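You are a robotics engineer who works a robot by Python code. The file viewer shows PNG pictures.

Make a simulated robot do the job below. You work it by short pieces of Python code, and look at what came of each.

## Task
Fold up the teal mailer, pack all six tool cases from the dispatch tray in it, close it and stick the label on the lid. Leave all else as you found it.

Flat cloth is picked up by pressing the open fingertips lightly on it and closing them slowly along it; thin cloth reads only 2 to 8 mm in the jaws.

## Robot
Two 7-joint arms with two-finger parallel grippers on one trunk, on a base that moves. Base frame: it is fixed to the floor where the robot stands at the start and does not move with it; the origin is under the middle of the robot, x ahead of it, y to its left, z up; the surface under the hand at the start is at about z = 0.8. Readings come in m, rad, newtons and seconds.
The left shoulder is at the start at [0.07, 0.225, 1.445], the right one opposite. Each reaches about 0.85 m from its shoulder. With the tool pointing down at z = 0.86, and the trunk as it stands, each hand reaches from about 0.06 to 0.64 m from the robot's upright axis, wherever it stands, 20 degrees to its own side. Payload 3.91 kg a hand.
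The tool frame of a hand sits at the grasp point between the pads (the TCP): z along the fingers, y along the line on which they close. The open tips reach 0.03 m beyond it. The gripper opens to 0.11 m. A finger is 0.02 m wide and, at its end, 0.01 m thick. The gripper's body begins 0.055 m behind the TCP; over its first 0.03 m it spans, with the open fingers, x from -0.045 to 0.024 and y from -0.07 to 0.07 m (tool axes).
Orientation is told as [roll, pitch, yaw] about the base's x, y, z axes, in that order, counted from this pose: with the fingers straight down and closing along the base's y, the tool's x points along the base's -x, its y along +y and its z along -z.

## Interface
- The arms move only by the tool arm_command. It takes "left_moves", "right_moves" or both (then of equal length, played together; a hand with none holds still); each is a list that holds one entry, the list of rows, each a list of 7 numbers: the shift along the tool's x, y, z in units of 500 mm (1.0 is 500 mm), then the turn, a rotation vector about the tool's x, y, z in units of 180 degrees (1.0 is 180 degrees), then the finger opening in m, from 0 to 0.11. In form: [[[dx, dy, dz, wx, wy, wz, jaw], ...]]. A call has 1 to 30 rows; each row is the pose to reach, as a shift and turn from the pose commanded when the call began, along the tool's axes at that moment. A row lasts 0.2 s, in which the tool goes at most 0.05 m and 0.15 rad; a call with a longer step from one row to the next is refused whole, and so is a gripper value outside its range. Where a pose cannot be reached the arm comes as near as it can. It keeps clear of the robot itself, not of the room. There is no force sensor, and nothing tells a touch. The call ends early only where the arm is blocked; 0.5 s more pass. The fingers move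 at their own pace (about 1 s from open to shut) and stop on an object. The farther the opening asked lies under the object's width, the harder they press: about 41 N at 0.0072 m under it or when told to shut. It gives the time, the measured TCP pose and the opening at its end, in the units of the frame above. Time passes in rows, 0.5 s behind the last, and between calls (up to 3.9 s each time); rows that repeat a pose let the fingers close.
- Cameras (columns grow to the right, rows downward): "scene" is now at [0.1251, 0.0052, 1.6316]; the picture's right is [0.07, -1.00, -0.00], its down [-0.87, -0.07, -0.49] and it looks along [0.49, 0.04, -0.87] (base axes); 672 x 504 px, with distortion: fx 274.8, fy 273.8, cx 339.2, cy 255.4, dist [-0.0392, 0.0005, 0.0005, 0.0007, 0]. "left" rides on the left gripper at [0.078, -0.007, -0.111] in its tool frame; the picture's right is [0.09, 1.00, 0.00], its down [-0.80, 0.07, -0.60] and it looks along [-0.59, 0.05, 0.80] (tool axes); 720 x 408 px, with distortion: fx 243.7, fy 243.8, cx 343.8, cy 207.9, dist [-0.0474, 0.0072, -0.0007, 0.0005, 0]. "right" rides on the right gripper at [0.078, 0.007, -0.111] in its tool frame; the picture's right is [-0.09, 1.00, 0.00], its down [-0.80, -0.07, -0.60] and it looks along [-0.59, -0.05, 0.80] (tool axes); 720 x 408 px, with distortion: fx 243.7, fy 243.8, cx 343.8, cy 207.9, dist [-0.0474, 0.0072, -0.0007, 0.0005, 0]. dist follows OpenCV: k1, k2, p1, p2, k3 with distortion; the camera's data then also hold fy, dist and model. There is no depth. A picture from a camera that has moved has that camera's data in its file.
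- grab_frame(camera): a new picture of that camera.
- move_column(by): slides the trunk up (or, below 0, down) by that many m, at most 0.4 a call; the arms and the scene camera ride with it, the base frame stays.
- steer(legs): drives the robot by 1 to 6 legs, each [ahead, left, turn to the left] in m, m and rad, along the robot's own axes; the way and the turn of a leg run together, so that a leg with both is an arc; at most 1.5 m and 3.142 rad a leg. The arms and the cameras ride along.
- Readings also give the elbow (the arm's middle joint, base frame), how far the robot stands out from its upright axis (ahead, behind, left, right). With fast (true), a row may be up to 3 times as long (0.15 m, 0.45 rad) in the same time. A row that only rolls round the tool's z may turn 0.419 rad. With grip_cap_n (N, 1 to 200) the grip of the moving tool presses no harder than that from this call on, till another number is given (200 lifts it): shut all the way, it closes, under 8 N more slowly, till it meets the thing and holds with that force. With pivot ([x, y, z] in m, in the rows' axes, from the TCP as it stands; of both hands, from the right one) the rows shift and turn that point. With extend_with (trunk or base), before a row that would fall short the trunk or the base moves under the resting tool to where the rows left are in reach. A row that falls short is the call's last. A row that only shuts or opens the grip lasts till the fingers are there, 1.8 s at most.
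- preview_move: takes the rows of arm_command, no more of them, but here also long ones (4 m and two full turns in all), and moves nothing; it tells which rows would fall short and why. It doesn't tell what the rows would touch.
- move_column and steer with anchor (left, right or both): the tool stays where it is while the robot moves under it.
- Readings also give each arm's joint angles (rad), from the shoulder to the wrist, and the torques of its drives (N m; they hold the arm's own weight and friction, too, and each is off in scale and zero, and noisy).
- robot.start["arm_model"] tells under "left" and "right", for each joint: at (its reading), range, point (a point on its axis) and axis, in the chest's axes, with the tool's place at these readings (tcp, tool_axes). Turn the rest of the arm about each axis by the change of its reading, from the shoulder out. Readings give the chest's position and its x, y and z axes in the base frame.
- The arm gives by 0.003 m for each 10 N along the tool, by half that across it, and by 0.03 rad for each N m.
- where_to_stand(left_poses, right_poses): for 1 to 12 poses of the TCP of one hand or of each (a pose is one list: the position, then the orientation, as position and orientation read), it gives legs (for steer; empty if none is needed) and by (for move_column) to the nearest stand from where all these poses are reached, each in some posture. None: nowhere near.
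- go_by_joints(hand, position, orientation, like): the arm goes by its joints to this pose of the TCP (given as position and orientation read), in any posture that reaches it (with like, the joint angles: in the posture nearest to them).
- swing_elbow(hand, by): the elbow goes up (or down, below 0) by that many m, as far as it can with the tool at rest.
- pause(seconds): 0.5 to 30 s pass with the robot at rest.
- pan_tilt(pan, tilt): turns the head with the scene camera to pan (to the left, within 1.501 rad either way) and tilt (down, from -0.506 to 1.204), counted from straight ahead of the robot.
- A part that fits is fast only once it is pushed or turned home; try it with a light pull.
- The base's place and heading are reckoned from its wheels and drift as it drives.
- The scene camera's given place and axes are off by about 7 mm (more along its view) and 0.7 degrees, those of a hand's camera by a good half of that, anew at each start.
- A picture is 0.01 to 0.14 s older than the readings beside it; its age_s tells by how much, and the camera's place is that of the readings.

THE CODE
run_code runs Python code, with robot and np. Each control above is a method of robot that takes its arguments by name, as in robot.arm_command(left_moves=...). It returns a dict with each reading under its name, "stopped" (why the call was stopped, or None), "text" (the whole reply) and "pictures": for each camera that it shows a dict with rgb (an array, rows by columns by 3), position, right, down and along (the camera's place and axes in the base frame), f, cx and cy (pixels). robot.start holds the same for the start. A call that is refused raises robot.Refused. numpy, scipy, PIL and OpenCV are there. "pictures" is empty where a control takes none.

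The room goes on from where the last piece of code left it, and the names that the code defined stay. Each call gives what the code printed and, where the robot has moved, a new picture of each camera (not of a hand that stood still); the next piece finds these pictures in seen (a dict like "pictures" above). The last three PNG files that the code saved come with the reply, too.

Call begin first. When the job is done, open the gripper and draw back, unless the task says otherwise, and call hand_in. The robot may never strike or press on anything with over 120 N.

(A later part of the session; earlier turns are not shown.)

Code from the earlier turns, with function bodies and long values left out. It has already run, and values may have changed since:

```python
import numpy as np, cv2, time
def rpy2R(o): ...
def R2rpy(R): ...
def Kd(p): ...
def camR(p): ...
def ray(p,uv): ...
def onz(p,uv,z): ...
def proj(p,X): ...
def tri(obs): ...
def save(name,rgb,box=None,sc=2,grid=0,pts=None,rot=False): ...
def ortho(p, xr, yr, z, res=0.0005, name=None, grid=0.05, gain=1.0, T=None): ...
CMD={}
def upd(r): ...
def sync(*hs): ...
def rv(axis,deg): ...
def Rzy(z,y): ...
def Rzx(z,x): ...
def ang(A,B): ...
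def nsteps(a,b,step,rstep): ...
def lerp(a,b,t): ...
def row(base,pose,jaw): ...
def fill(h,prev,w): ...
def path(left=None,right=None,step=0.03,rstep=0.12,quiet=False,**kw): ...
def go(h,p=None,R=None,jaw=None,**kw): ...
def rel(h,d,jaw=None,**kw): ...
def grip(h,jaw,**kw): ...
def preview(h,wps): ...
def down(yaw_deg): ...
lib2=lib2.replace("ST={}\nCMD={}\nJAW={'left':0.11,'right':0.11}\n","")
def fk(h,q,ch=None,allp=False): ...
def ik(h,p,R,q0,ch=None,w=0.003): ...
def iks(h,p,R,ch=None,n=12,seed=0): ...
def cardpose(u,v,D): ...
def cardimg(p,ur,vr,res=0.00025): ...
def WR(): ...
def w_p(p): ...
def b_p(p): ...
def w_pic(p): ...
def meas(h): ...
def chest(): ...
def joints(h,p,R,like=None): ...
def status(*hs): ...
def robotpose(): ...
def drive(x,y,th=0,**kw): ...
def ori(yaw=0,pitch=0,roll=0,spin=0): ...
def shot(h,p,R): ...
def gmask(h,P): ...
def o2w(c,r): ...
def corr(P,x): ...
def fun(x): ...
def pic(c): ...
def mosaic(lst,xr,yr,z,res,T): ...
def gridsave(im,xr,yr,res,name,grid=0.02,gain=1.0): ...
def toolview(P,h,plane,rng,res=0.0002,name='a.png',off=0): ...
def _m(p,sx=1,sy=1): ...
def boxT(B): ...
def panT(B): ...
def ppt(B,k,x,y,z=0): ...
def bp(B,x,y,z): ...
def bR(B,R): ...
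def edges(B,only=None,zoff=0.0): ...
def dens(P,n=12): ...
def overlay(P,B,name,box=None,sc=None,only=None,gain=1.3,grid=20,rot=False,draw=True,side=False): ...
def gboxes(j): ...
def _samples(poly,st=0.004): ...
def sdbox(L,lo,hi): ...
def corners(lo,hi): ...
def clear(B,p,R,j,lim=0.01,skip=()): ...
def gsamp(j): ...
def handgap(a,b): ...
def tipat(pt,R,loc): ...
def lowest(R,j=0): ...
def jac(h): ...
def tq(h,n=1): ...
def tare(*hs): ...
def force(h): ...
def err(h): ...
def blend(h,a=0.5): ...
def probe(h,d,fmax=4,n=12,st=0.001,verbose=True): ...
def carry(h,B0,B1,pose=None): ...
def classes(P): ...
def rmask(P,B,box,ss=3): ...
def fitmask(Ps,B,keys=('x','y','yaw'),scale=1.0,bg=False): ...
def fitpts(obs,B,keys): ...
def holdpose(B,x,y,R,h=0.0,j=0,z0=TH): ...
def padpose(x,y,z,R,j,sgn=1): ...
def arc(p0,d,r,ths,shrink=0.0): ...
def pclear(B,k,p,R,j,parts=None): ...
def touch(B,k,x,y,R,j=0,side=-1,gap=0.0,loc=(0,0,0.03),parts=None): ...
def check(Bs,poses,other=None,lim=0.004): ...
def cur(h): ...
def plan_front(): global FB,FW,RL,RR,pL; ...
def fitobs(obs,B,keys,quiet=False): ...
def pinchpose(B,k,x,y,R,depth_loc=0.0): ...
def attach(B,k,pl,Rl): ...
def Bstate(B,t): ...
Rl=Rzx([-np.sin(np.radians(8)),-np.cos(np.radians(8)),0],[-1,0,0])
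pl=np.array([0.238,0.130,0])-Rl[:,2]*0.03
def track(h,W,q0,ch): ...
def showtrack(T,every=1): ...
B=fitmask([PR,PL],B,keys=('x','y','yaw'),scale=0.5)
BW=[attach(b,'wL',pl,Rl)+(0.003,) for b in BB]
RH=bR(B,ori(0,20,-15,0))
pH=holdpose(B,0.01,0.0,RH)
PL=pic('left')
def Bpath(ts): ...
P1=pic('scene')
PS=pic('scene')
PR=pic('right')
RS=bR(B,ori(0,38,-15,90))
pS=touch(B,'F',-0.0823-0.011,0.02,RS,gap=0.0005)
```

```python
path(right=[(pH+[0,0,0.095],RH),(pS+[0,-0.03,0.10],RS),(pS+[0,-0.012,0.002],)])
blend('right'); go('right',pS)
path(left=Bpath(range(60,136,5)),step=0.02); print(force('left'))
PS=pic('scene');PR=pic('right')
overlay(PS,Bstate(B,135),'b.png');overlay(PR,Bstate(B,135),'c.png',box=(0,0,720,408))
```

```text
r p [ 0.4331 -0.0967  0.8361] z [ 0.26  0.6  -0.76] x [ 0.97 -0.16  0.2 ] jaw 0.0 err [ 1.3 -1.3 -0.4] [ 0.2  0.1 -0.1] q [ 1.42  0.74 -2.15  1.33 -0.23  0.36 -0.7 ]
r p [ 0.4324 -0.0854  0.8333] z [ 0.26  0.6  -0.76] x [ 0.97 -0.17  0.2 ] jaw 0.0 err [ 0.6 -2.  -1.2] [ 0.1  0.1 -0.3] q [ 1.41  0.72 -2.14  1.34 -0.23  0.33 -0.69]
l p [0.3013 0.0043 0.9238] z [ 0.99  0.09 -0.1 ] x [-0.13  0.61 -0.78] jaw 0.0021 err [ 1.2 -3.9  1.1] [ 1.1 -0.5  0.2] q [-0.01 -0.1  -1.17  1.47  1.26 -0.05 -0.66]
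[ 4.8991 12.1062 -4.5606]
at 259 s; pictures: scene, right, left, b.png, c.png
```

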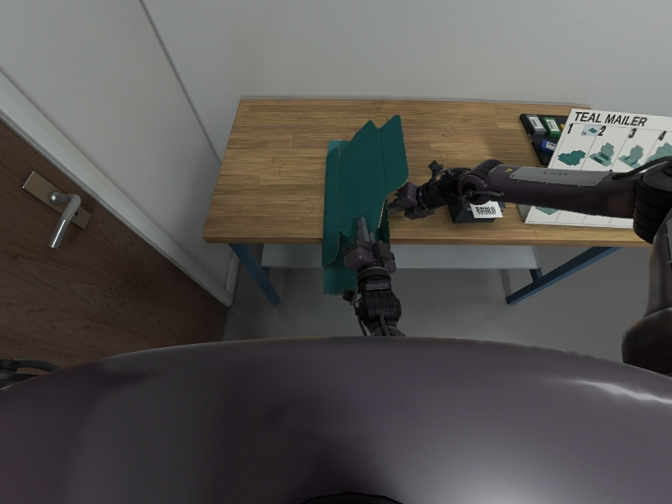

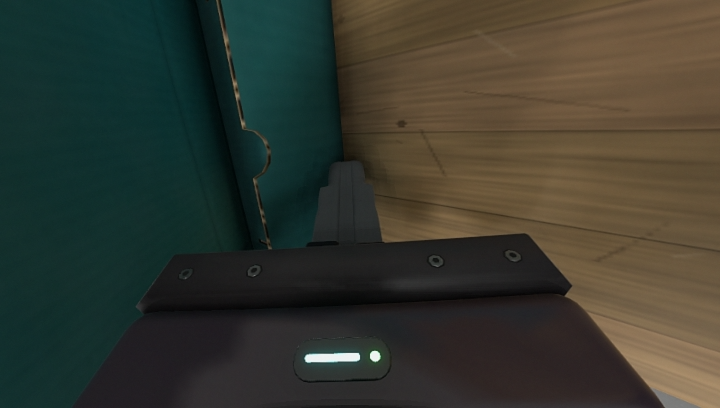

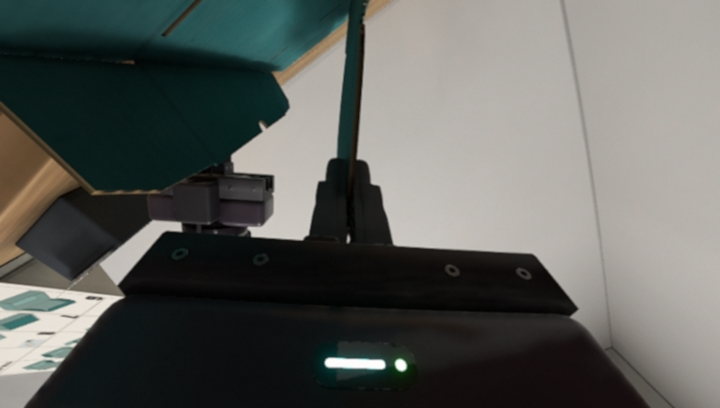

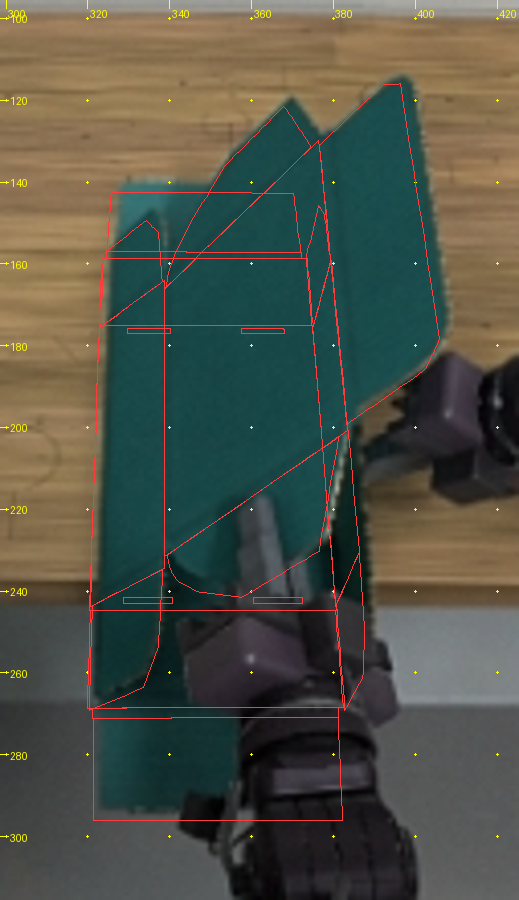

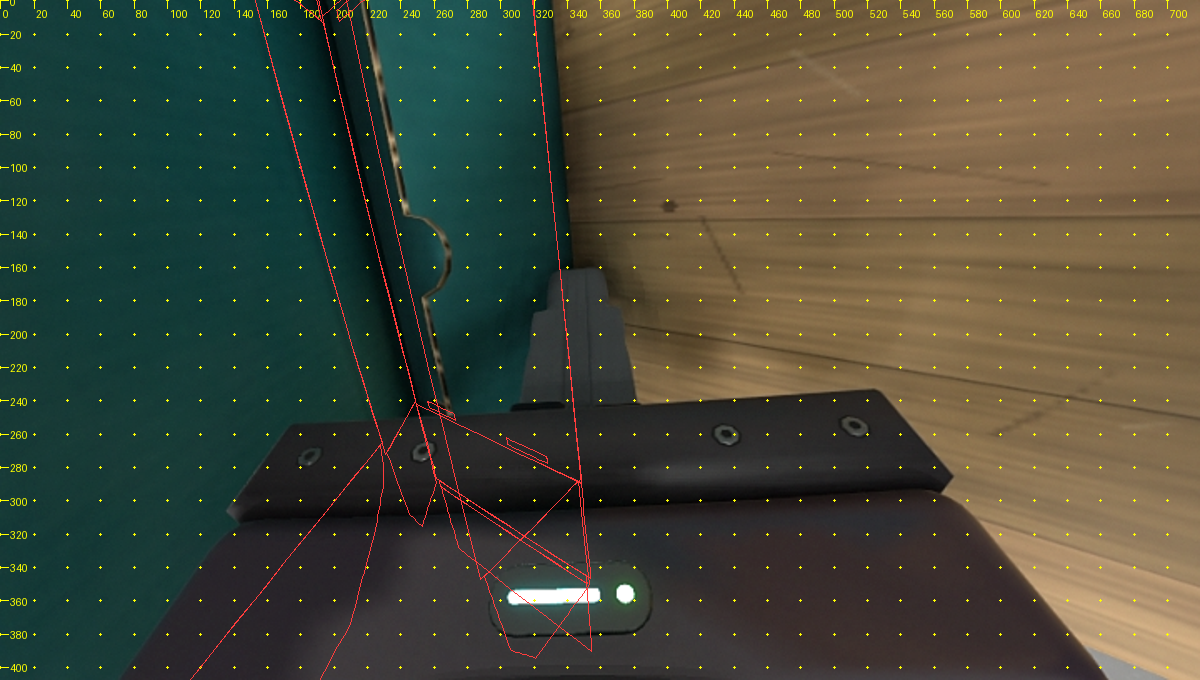

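```python
path(left=Bpath([138]),quiet=True)
path(left=Bpath(range(135,94,-5))+[attach(dict(B,B=90,lid=-2),'wL',pl,Rl)+(0.0,)],step=0.025)
grip('left',0.09)
upd(robot.pause(seconds=1.0))
PS=pic('scene');PL=pic('left')
overlay(PS,dict(B,B=90),'b.png');overlay(PL,dict(B,B=90),'c.png',box=(0,0,720,408))
```

```text
l p [0.3016 0.1145 0.9627] z [ 0.99 -0.   -0.14] x [-0.14 -0.04 -0.99] jaw 0.0021 err [ 1.3 -0.5  1.4] [-0.1  0.1  0.2] q [-0.16  0.27 -1.    1.98  1.03 -0.2  -0.04]
l p [0.3018 0.115  0.9623] z [ 0.99 -0.   -0.14] x [-0.14 -0.03 -0.99] jaw 0.0895 err [1.5 0.  1. ] [0.1 0.  0.2] q [-0.16  0.27 -1.    1.98  1.03 -0.2  -0.04]
at 265 s; pictures: scene, left, b.png, c.png
```

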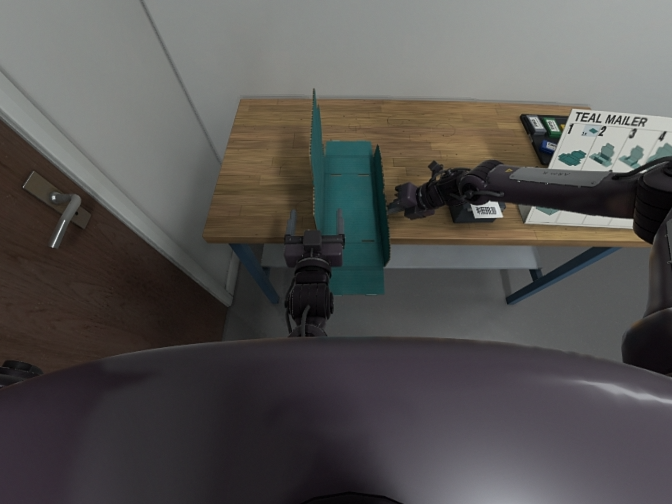

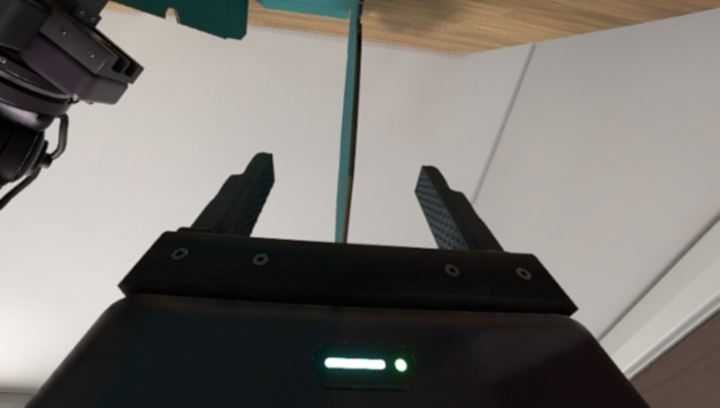

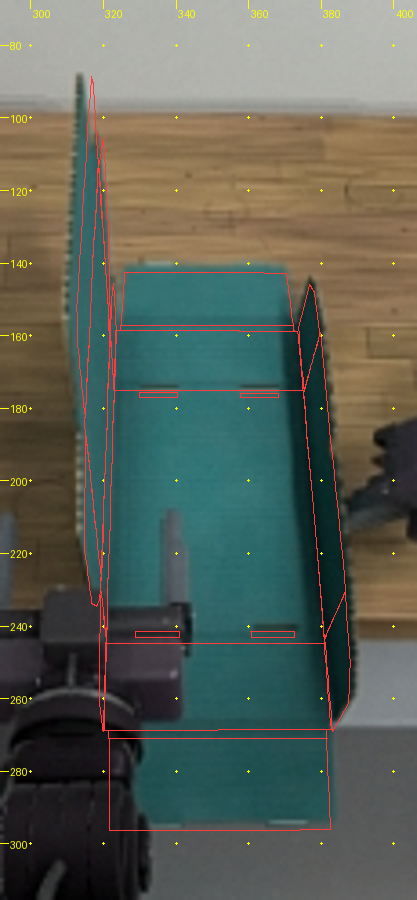

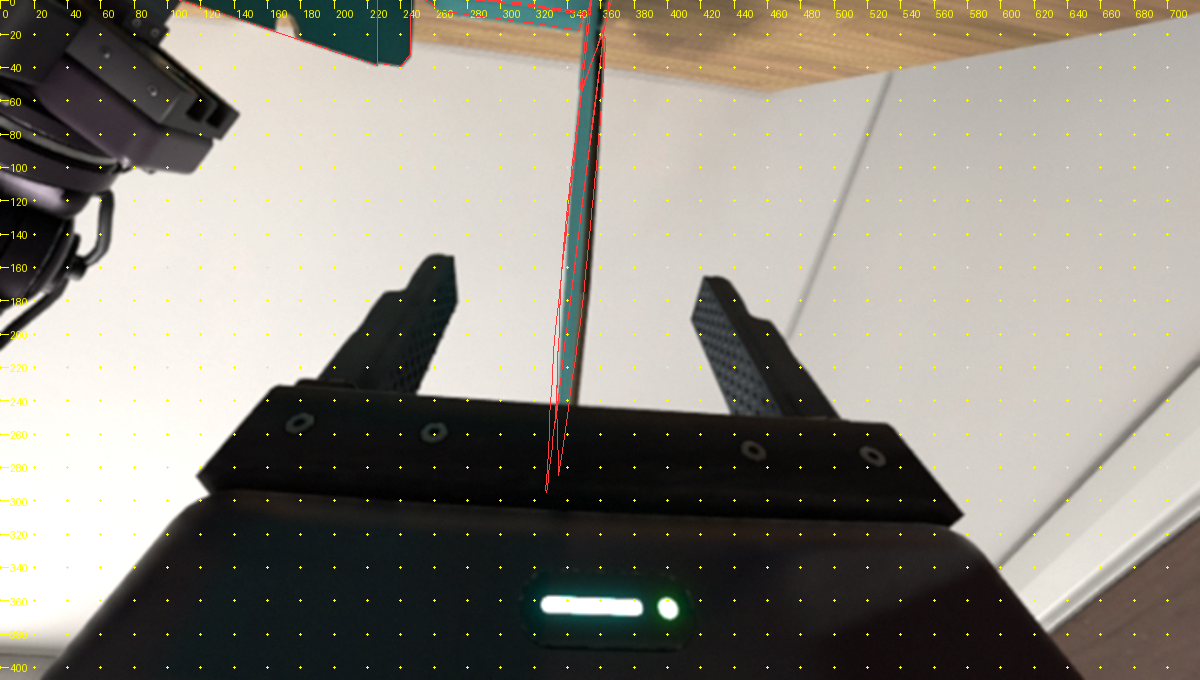

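```python
rel('left',[-0.075,0.01,0],quiet=True)
RF=bR(B,ori(0,3,-12,90))
path(left=[([0.25,0.05,0.93],ori(-5,55),0.06)],right=[(CMD['right'][0]+[0,-0.02,0.01],),(CMD['right'][0]+[0,-0.02,0.11],)],quiet=True)
go('right',bp(B,-0.087,-0.04,0.13),RF,0.04)
blend('left');blend('right')
PS=pic('scene');PL=pic('left');PR=pic('right')
B=dict(B,B=88,lid=0,y=B['y']-0.003)
B=fitmask([PL,PR],B,keys=('x','y','yaw','F','B'),scale=0.4,bg=True)
overlay(PL,B,'a.png',box=(0,0,720,260));overlay(PR,B,'b.png',box=(0,0,720,260))
```

```text
r p [ 0.5017 -0.0556  0.9286] z [ 0.21  0.05 -0.98] x [ 0.98 -0.02  0.21] jaw 0.0396 err [ 2.1  2.2 -1.4] [-0.1  0.1 -0.2] q [ 1.72  0.24 -2.21  1.08 -0.91  0.26 -0.6 ]
fit {'x': 0.4788, 'y': 0.0526, 'yaw': 97.0969, 'F': 84.6368, 'B': 83.0447} 7470
at 270 s; pictures: scene, right, left, a.png, b.png
```

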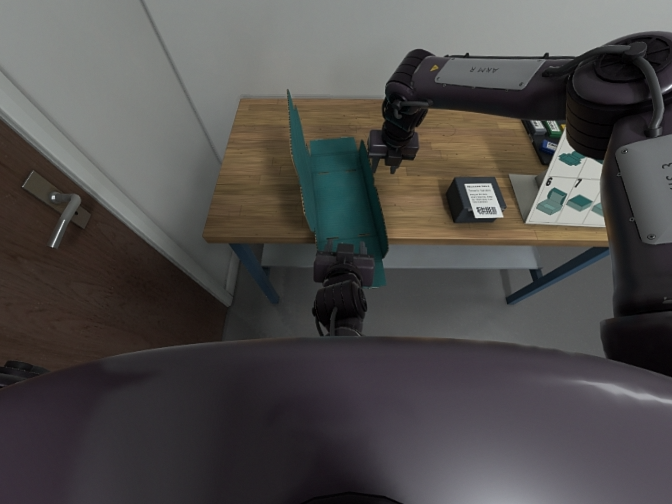

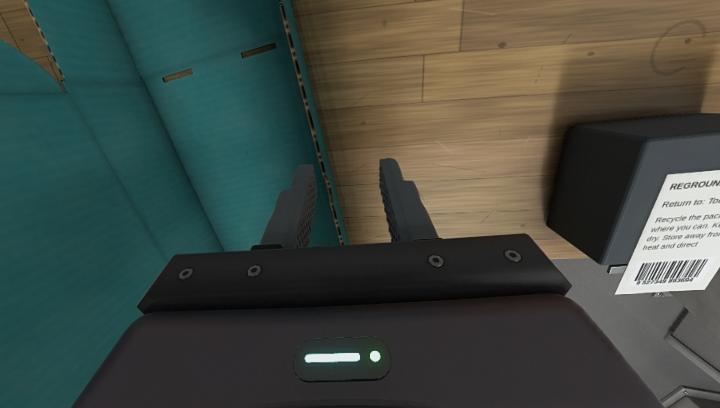

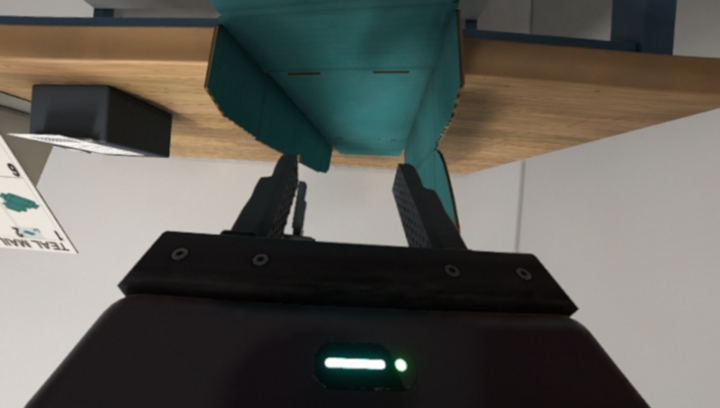

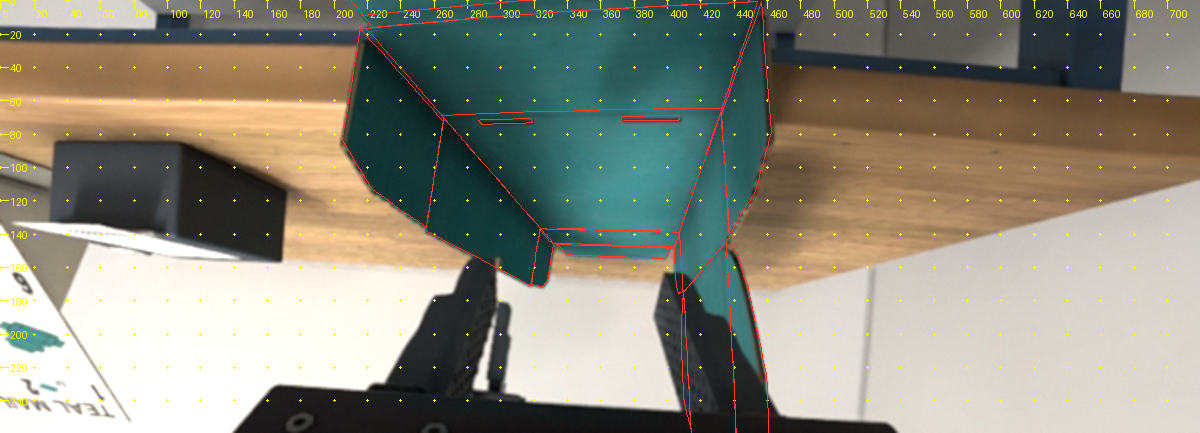

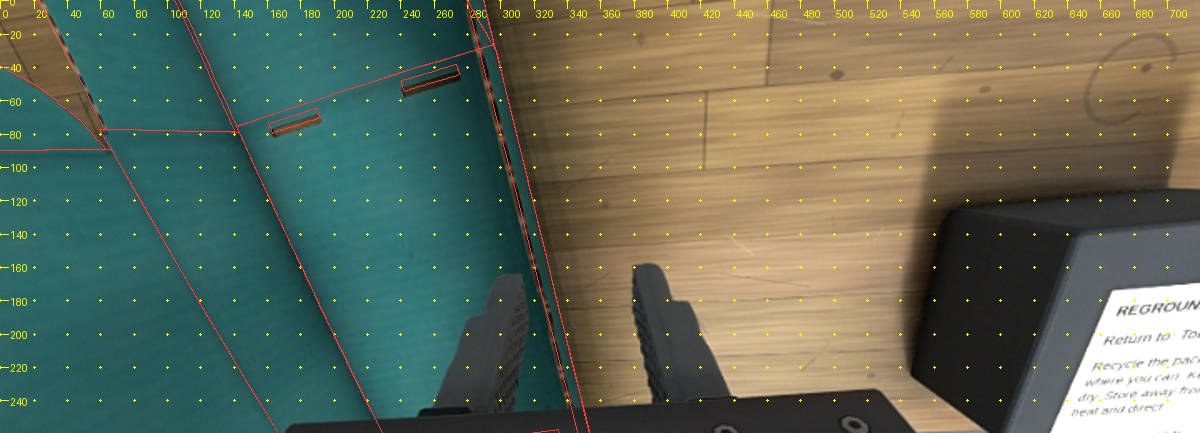

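```python
lib2b=lib2[lib2.index('def path('):lib2.index('def go(')].replace("    n=len(next(iter(W.values())))\n","    n=max(len(w) for w in W.values()); W={h:list(w)+[(None,)]*(n-len(w)) for h,w in W.items()}\n")
exec(lib2b)
save('a.png',PL,(200,0,480,240),4)
upd(robot.pause(seconds=25))
PL2=pic('left');PR2=pic('right')
b=fitmask([PL2,PR2],B,keys=('x','y','yaw','F','B','lid'),scale=0.3,bg=True)
save('b.png',PL2,(200,0,480,240),4)
```

```text
fit {'x': 0.479, 'y': 0.053, 'yaw': 97.0473, 'F': 84.8797, 'B': 82.6476, 'lid': 1.4205} 7340
at 295 s; pictures: scene, a.png, b.png
```

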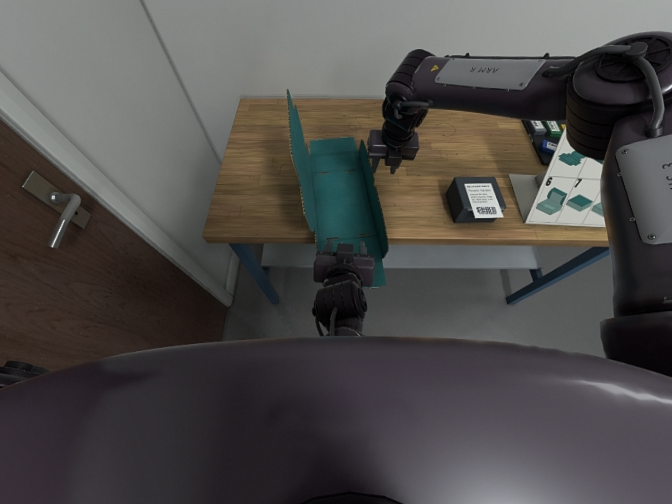

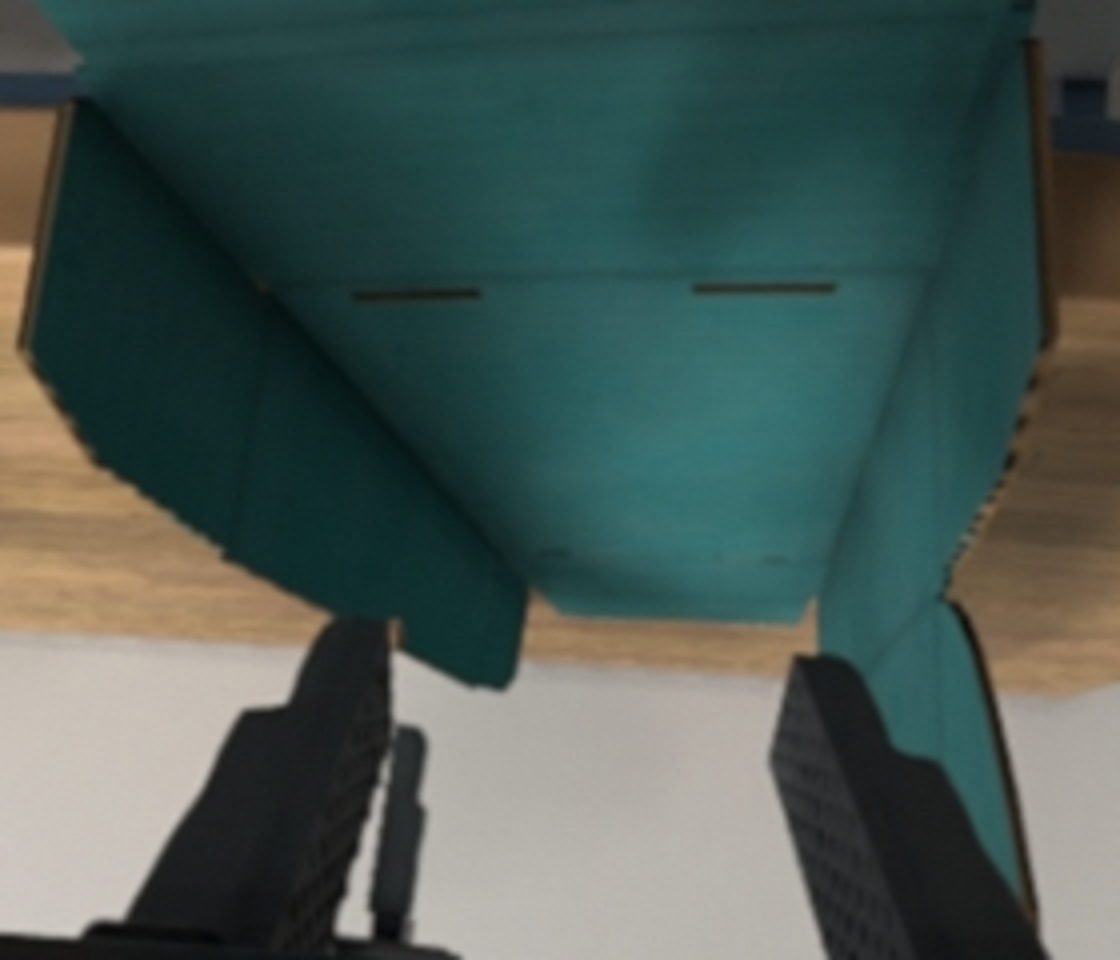

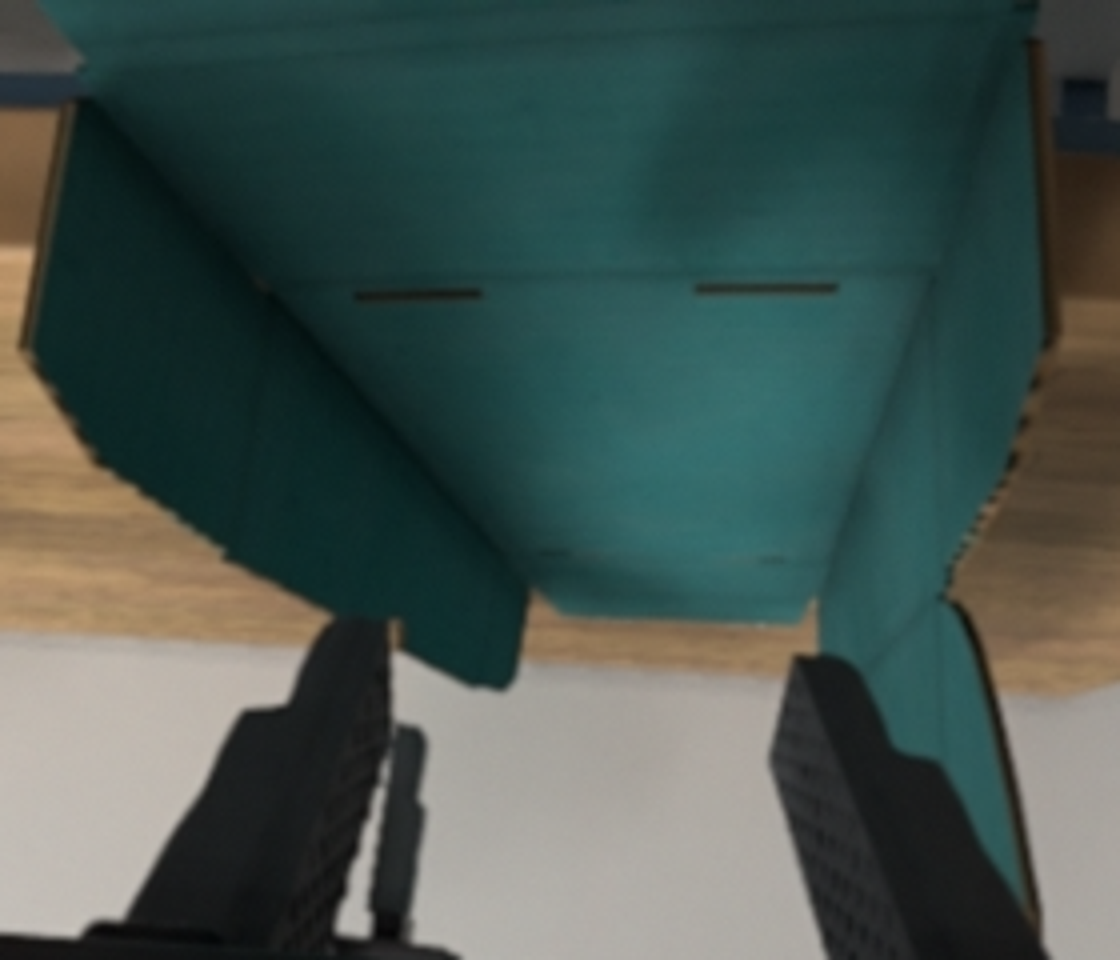

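```python
B=dict(b,lid=1)
RS=bR(B,ori(0,42,-20,90)); pS=touch(B,'F',-0.0823-0.012,0.03,RS,gap=0.0005)
print(pS,clear(B,pS,RS,0),[ (clear(Bstate(B,t),pS,RS,0,lim=0.04,skip=('base','F')),handgap((pS,RS,0),Bpath([t])[0])) for t in (146,)])
g0=attach(B,'wL',pl,Rl); back=-g0[1][:,2]
print(g0[0],[clear(Bstate(B,t),*Bpath([t])[0][:2],0.003,lim=0.02) for t in(146,)])
print(preview('right',[(pS+[0,-0.03,0.10],RS),(pS+[0,-0.012,0],),(pS,)]))
print(preview('left',[(CMD['left'][0]+[-0.05,0,0],),(g0[0]+back*0.075,g0[1]),g0]+Bpath(range(90,147,8))))
```

```text
[ 0.4531 -0.0653  0.8333] {'F': ('tip-', 1.2), 'table': ('tip+', 3.1)} [({'lid': ('body', 27.4), 'tuck': ('body', 21.7), 'eFL': ('body2', 35.6), 'wL': ('body', 34.8), 'table': ('tip+', 3.1)}, np.float64(63.2))]
[0.3081 0.1339 0.9602] [{'lid': ('tip-', 12.7), 'eFL': ('body', 13.8), 'wL': ('fin-', -0.0)}]
every row is in reach
left hand would fall short: row 1, 10, 11 (row 1: the arm would meet the robot's body; short by 0.018 m and 0.0 rad; another posture of the arm reaches the last pose; with extend_with the robot looks for a place from which the rows are in reach)
at 295 s; pictures: scene
```

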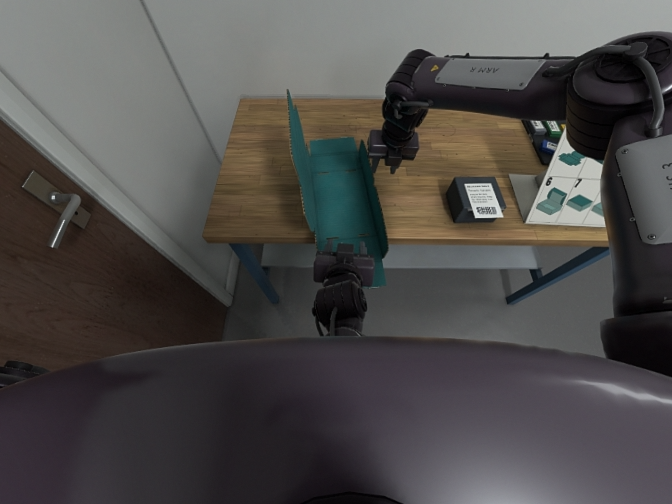

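```python
def Fpinch(B,y,roll,F=None,spin=90,r=0.030):
    F=B['F'] if F is None else F
    R=bR(B,ori(0,90-F,roll,spin)); return pinchpose(dict(B,F=F),'F',-0.0823-r,y,R,0.03),R
def slide(h,B,Bt,n=10,step=0.012):
    Bs=[dict(B,**{k:B[k]+(Bt[k]-B[k])*t for k in('x','y','yaw')}) for t in np.linspace(1/n,1,n)]
    return [carry(h,B,b) for b in Bs],Bs[-1]
go('left',[0.225,0.14,0.95],ori(-20,60),quiet=True)
pF,RF=Fpinch(B,-0.035,-12,F=86)
print(clear(B,pF,RF,0.04),clear(B,*cur('left'),lim=0.05))
path(right=[(pF-RF[:,2]*0.06,RF,0.04),(pF,)],step=0.02); grip('right',0)
W,B1=slide('right',B,dict(B,x=0.485,y=0.10,yaw=82))
print([min([v[1] for k,v in clear(dict(B,**{k:B[k]+(B1[k]-B[k])*t for k in('x','y','yaw')}),*cur('left'),lim=0.2).items() if k!='table']) for t in (0,.25,.5,.75,1)])
```

```text
{} {'wL': ('tip+', 37.2)}
r p [ 0.5155 -0.0295  0.8619] z [ 0.2   0.09 -0.98] x [0.97 0.11 0.21] jaw 0.0396 err [-2.7 -0.3  1.2] [ 0.  -0.1  0. ] q [ 1.52  0.11 -2.21  0.8  -0.82  0.3  -0.79]
r p [ 0.5158 -0.0294  0.8614] z [ 0.2   0.09 -0.98] x [0.97 0.11 0.21] jaw 0.0027 err [-2.4 -0.1  0.7] [ 0.  -0.1  0. ] q [ 1.52  0.1  -2.21  0.79 -0.82  0.3  -0.8 ]
[37.2, 31.9, 38.4, 56.1, 77.7]
at 300 s; pictures: scene, right, left
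```

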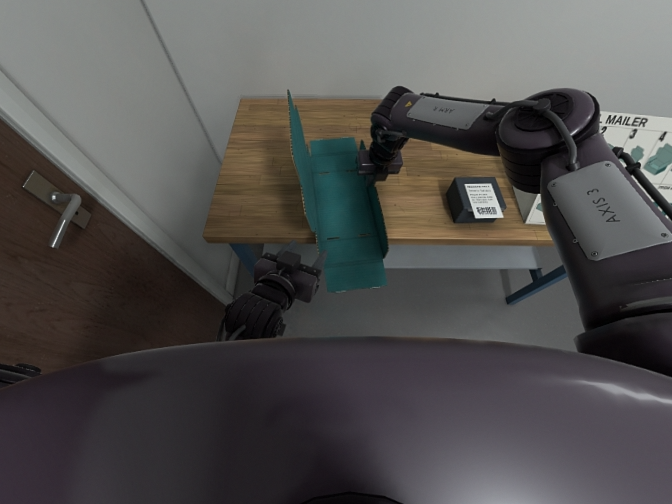

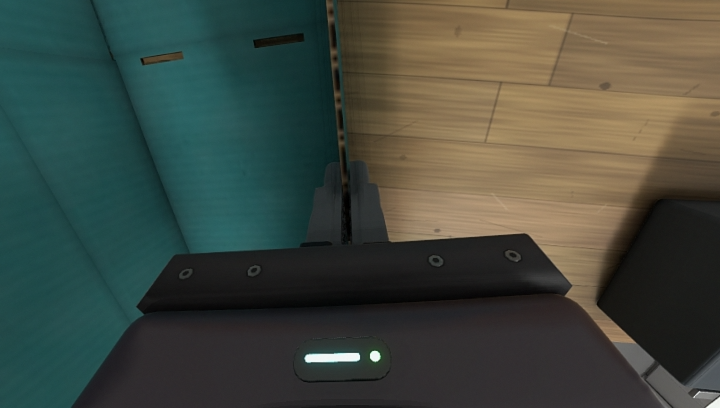

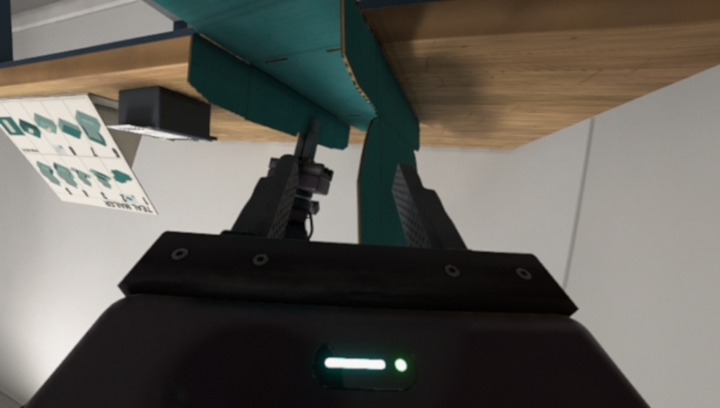

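```python
W,B1=slide('right',B,dict(B,x=0.47,y=0.095,yaw=82))
path(right=W,step=0.01,rstep=0.05); grip('right',0.04); rel('right',-CMD['right'][1][:,2]*0.065)
PL=pic('left');PR=pic('right')
B=fitmask([PL,PR],B1,keys=('x','y','yaw','F','B'),scale=0.3,bg=True)
RS=bR(B,ori(0,42,-20,90)); pS=touch(B,'F',-0.0823-0.012,0.03,RS,gap=0.0005)
g0=attach(B,'wL',pl,Rl); back=-g0[1][:,2]
print(preview('right',[(pS+[0,-0.03,0.10],RS),(pS+[0,-0.012,0],),(pS,)]))
print(preview('left',[(g0[0]+back*0.075,g0[1]),g0]+Bpath(range(90,147,8))))
overlay(PL,B,'a.png',box=(0,0,720,260))
```

```text
r p [0.4844 0.0046 0.8609] z [ 0.22  0.04 -0.98] x [ 0.97 -0.15  0.21] jaw 0.0024 err [-2.  -0.8  0.2] [ 0.  -0.1 -0.1] q [ 1.51  0.11 -2.1   0.95 -0.93  0.1  -0.48]
r p [0.4847 0.0043 0.861 ] z [ 0.21  0.04 -0.98] x [ 0.97 -0.15  0.21] jaw 0.0406 err [-1.8 -1.1  0.3] [ 0.   0.  -0.1] q [ 1.51  0.11 -2.1   0.94 -0.93  0.1  -0.48]
r p [0.4705 0.0018 0.9229] z [ 0.22  0.04 -0.98] x [ 0.97 -0.15  0.21] jaw 0.0406 err [-1.9 -1.1 -1.2] [ 0.  -0.1 -0.1] q [ 1.64  0.21 -2.03  1.15 -1.03  0.08 -0.42]
fit {'x': 0.47, 'y': 0.0941, 'yaw': 82.1006, 'F': 84.0816, 'B': 83.3438} 4482
every row is in reach
every row is in reach
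at 304 s; pictures: scene, right, a.png
```

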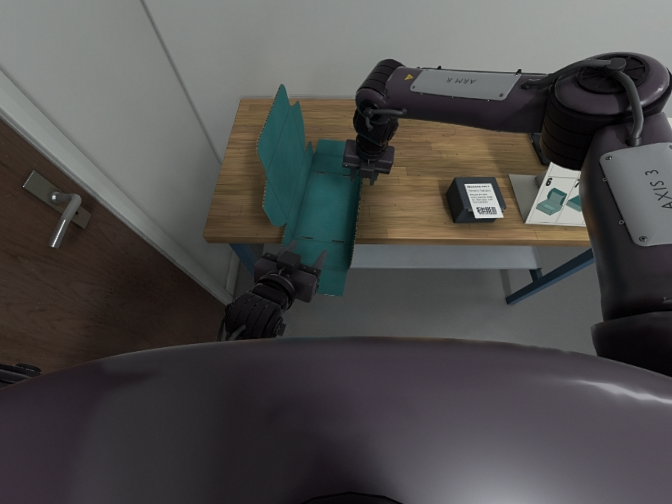

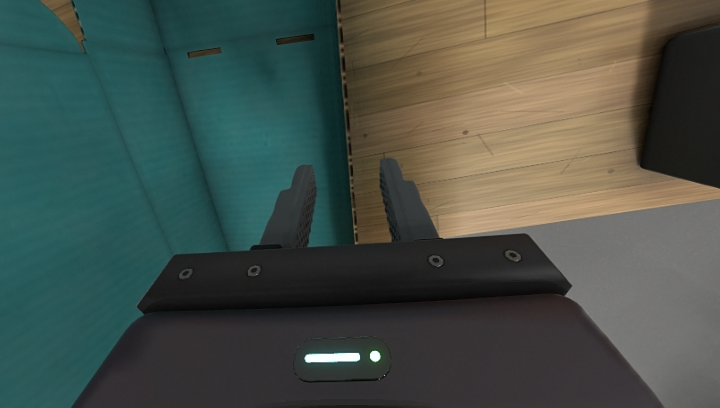

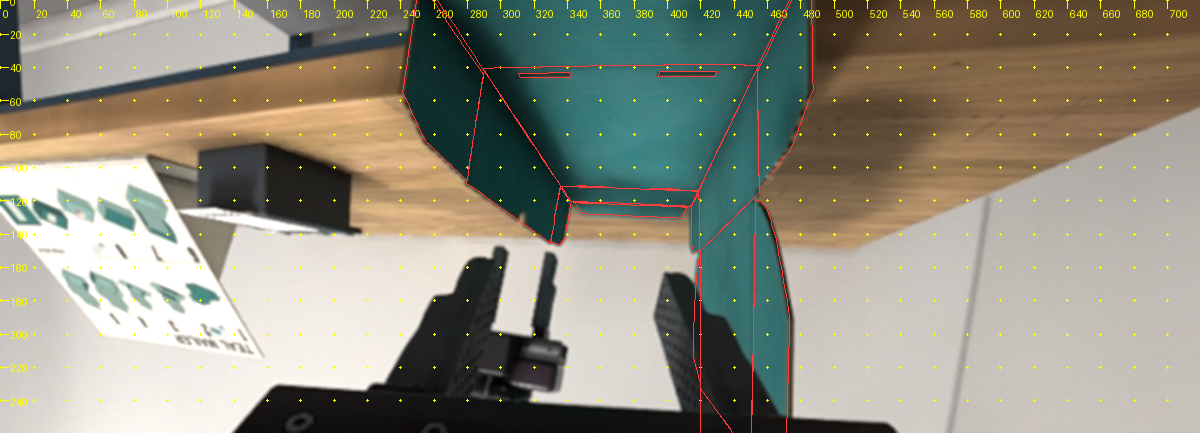

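```python
def pathclear(h,B,wps,skip=(),lim=0.05):
    c=cur(h); out=[]
    for w in wps:
        n=fill(h,c,w); m=nsteps(c,n,0.01,0.08); best=(99,'','')
        for k in range(1,m+1):
            p,R=lerp(c,n,k/m)
            for j in {c[2],n[2]}:
                for kk,v in clear(B,p,R,j,lim,skip).items():
                    if kk=='table' and p[0]<0.30: continue
                    best=min(best,(v[1],kk,v[0]))
        out.append(best); c=n
    return out
def safe(B,left=None,right=None,m=3,skip=(),**kw):
    for h,w in(('left',left),('right',right)):
        if w is None: continue
        c=pathclear(h,B,w,skip)
        if min(x[0] for x in c)<m: raise Exception('%s too close: %s'%(h,c))
    return path(left=left,right=right,**kw)
safe(B,left=[(g0[0]+back*0.075,g0[1],0.05)],right=[(pS+[0,-0.03,0.10],RS,0),(pS+[0,-0.014,0.002],)])
blend('left');blend('right')
path(left=[g0],right=[(pS,)],step=0.02); grip('left',0)
path(left=Bpath(range(90,147,4)),step=0.02)
P1=pic('scene')
path(left=Bpath(range(140,99,-5))+[attach(dict(B,B=90,lid=0),'wL',pl,Rl)+(0.0,)],step=0.025)
grip('left',0.07)
g1=cur('left'); b=dict(B,B=90)
safe(b,left=[(g1[0]-g1[1][:,2]*0.08,),([0.225,0.14,0.95],ori(-20,60))],right=[(pS+[0,-0.02,0.005],),(pS+[0,-0.03,0.11],)],m=1)
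PL=pic('left');PR=pic('right')
B=fitmask([PL,PR],b,keys=('x','y','yaw','F','B','lid'),scale=0.3,bg=True)
overlay(PL,B,'a.png',box=(0,0,720,260))
```

```text
l p [0.2524 0.2235 0.9708] z [ 0.98 -0.15 -0.14] x [-0.16 -0.08 -0.98] jaw 0.0495 err [ 0.4 -2.1 -0.1] [ 0.   0.3 -0.1] q [-0.42  0.82 -0.8   2.27  0.85 -0.16  0.36]
r p [ 0.4132 -0.0272  0.835 ] z [ 0.42  0.58 -0.7 ] x [ 0.9  -0.35  0.25] jaw 0.0 err [-1.2  0.5 -0.1] [ 0.  -0.   0.1] q [ 1.24  0.75 -1.97  1.52 -0.15 -0.01 -0.64]
l p [0.325  0.2152 0.9595] z [ 0.98 -0.15 -0.14] x [-0.15 -0.08 -0.99] jaw 0.0495 err [-0.5  0.8 -1. ] [-0.  -0.1  0.1] q [-0.2   0.7  -0.76  2.1   0.71 -0.26  0.43]
r p [ 0.4143 -0.0142  0.8337] z [ 0.43  0.58 -0.7 ] x [ 0.9  -0.36  0.26] jaw 0.0 err [-0.  -0.5  0.6] [ 0.1 -0.2 -0.1] q [ 1.26  0.72 -1.99  1.52 -0.14 -0.04 -0.61]
l p [0.3253 0.2147 0.9596] z [ 0.98 -0.15 -0.14] x [-0.15 -0.08 -0.98] jaw 0.0022 err [-0.2  0.3 -0.9] [-0.1  0.1  0.2] q [-0.2   0.7  -0.76  2.1   0.7  -0.26  0.44]
l p [0.306  0.073  0.9047] z [ 1.   -0.02 -0.07] x [-0.03  0.76 -0.65] jaw 0.0023 err [ 0.1 -0.9  4. ] [ 1.2 -1.2  0.7] q [-0.02  0.2  -1.14  1.64  1.12 -0.07 -0.73]
l p [0.3219 0.1982 0.9619] z [ 0.98 -0.14 -0.14] x [-0.14  0.02 -0.99] jaw 0.0022 err [-1.2  0.6  0.5] [-0.1  0.1 -0.1] q [-0.18  0.65 -0.82  2.1   0.76 -0.28  0.27]
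l p [0.3223 0.1979 0.9621] z [ 0.98 -0.13 -0.14] x [-0.14  0.02 -0.99] jaw 0.0694 err [-0.8  0.3  0.7] [-0.   0.1  0.1] q [-0.18  0.65 -0.81  2.1   0.76 -0.28  0.27]
l p [0.2238 0.1394 0.9507] z [ 0.82 -0.29 -0.5 ] x [-0.47  0.17 -0.87] jaw 0.0694 err [-1.2 -0.6  0.7] [ 0.1 -0.2  0.3] q [-0.29  0.69 -0.92  2.37  0.69 -0.66  0.08]
r p [ 0.4127 -0.045   0.9435] z [ 0.43  0.58 -0.7 ] x [ 0.9  -0.36  0.26] jaw 0.0 err [-1.7 -1.3  0.4] [ 0.  -0.2 -0. ] q [ 1.48  0.93 -1.93  1.76 -0.36 -0.01 -0.55]
fit {'x': 0.4654, 'y': 0.0959, 'yaw': 81.8462, 'F': 86.6472, 'B': 89.0821, 'lid': 1.5653} 4661
at 319 s; pictures: scene, right, left, a.png
```

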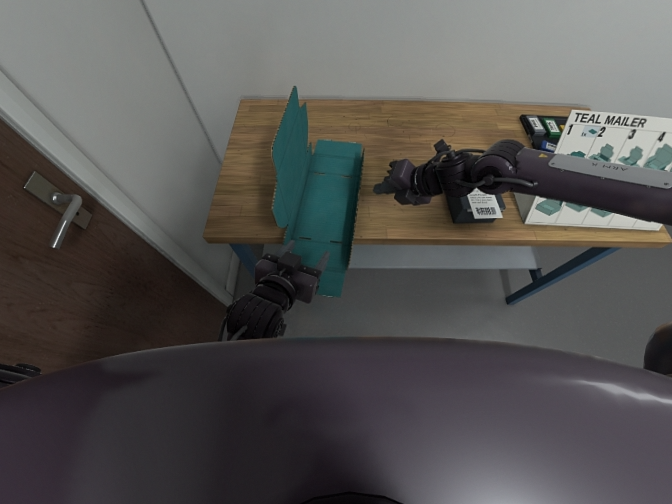

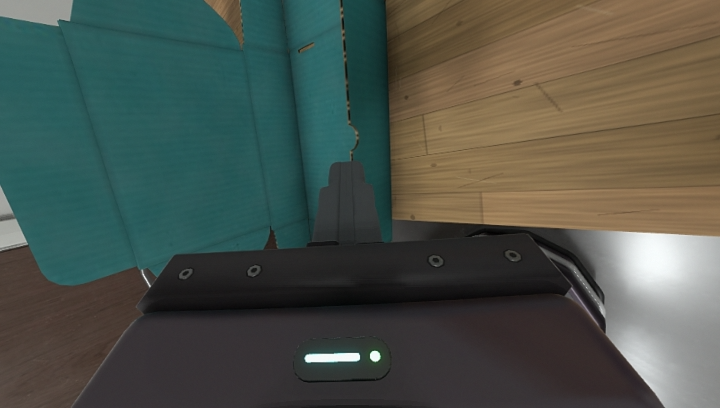

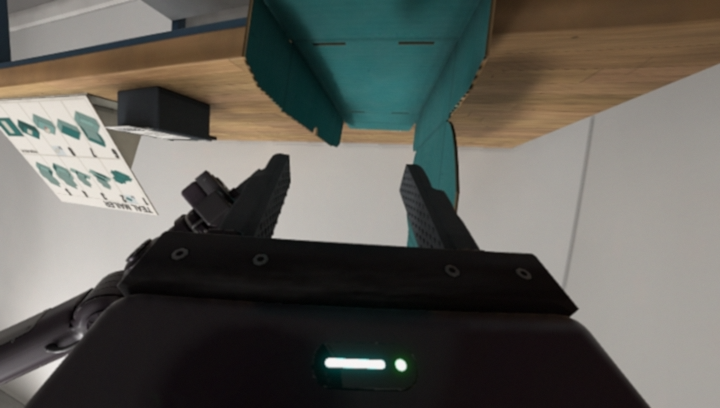

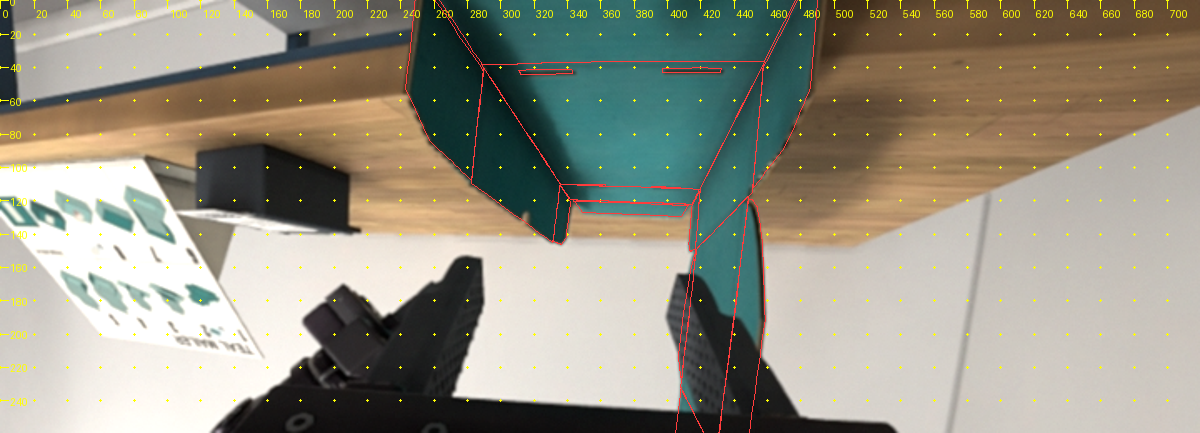

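```python
B['F']=85.5
def sideR(pitch,yaw=0,spin=0,sy=1):
    """tool coming from the near (left) side of the box, pitched toward its centre"""
    return bR(B,ori(-90*sy+yaw,pitch,0,spin))
RL=sideR(32); JL=0.03; pL=holdpose(B,0.012,0.03,RL,j=JL)
RR=bR(B,ori(0,42,-10,90))
ths=[88,100,110,120,130,137,142]
FB=[dict(B,F=t) for t in ths]
FW=[(touch(b,'F',-0.0823-0.056,0.028,RR,loc=(0,-0.01,0.03)),RR,0) for b in FB]
check(FB,FW,(pL,RL,JL)); print(clear(FB[-1],pL,RL,JL,lim=0.02))
WL=[(pL+[-0.10,0,0.07],RL,JL),(pL+[0,0,0.04],),(pL+[0,0,0.005],)]; WR_=[(FW[0][0]+[0,-0.02,0.01],RR,0)]
print(pathclear('left',B,WL),pathclear('right',B,WR_))
print(preview('left',WL),preview('right',WR_+FW))
```

```text
[ 0.416 -0.012  0.873] {'F': ('tip-', 0.1)} 53.9
[ 0.418 -0.001  0.872] {'F': ('tip-', 0.2)} 43.2
[0.419 0.008 0.87 ] {'F': ('tip-', 0.3)} 34.3
[0.421 0.017 0.867] {'F': ('tip-', 0.3)} 25.6
[0.422 0.025 0.862] {'F': ('tip-', 0.3)} 17.3
[0.422 0.031 0.857] {'F': ('tip-', 0.1)} 12.0
[0.423 0.033 0.855] {'F': ('tip+', 0.3)} 9.4
{'base': ('tip+', 0.1), 'F': ('fin-', 8.2), 'B': ('body', 7.9), 'lid': ('body', 7.0), 'wL': ('body', 7.2), 'table': ('tip+', 3.0)}
[(17.4, 'wL', 'body'), (6.6, 'lid', 'body'), (5.0, 'base', 'tip+')] [(16.7, 'F', 'tip-')]
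every row is in reach every row is in reach
at 319 s; pictures: scene
```

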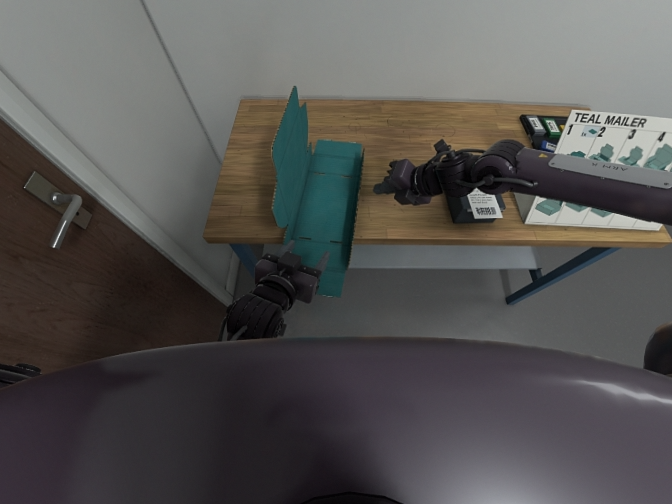

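```python
RR=bR(B,ori(0,48,0,90))
FW=[(touch(b,'F',-0.0823-0.056,0.024,RR,loc=(0,-0.01,0.03)),RR,0) for b in FB]
print(clear(FB[-1],*FW[-1],lim=0.02),handgap(FW[-1],(pL,RL,JL)))
WR_=[(FW[0][0]+[0,-0.02,0.01],RR,0)]
print(preview('right',WR_+FW))
safe(B,left=WL,right=WR_); blend('left');blend('right')
go('left',pL+[0,0,0.003],quiet=True);probe('left',[0,0,-1],14,n=12)
path(right=FW,step=0.01)
P1=pic('right')
path(right=FW[::-1][1:]+WR_,step=0.015)
PL=pic('left');PR=pic('right')
B=fitmask([PL,PR],dict(B,F=88),keys=('x','y','yaw','F'),scale=0.3,bg=True)
overlay(PL,B,'a.png',box=(0,0,720,260));overlay(PR,B,'b.png',box=(0,0,720,260))
```

```text
{'F': ('tip+', 0.4)} 24.5
every row is in reach
l p [0.4218 0.1145 0.8407] z [ 0.53 -0.08 -0.85] x [-0.84  0.12 -0.53] jaw 0.0305 err [0.1 0.2 2. ] [-0.1 -0.2  0.1] q [ 0.18 -0.04 -0.48  1.51  0.31 -1.13  0.03]
r p [ 0.4246 -0.0348  0.8797] z [ 0.11  0.74 -0.67] x [ 0.99 -0.15  0.  ] jaw 0.0 err [-0.7 -0.6 -0.4] [ 0.2 -0.1 -0.2] q [ 1.36  0.7  -1.95  1.31 -0.38  0.53 -0.62]
left probe [(-0.8347, 0.0), (-0.8337, -1.5), (-0.8327, -1.8), (-0.8317, 1.5), (-0.8307, 4.0), (-0.8297, 5.4), (-0.8287, 7.8), (-0.8277, 9.0), (-0.8267, 11.7), (-0.8257, 13.9), (-0.8247, 15.6)] err [ 0.1 -0.1  9.5]
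r p [0.431  0.0276 0.857 ] z [ 0.11  0.74 -0.66] x [ 0.99 -0.14  0.  ] jaw 0.0 err [-0.6 -2.2  4.5] [ 0.4 -0.4 -0.1] q [ 1.28  0.53 -1.91  1.19 -0.35  0.48 -0.59]
r p [ 0.4262 -0.0355  0.8822] z [ 0.11  0.74 -0.67] x [ 0.99 -0.14  0.  ] jaw 0.0 err [ 0.8 -1.2  2.1] [ 0.2 -0.3 -0.1] q [ 1.38  0.7  -1.97  1.3  -0.36  0.55 -0.6 ]
fit {'x': 0.4644, 'y': 0.0956, 'yaw': 81.0996, 'F': 88.1406} 16943
at 333 s; pictures: scene, right, left, a.png, b.png
```

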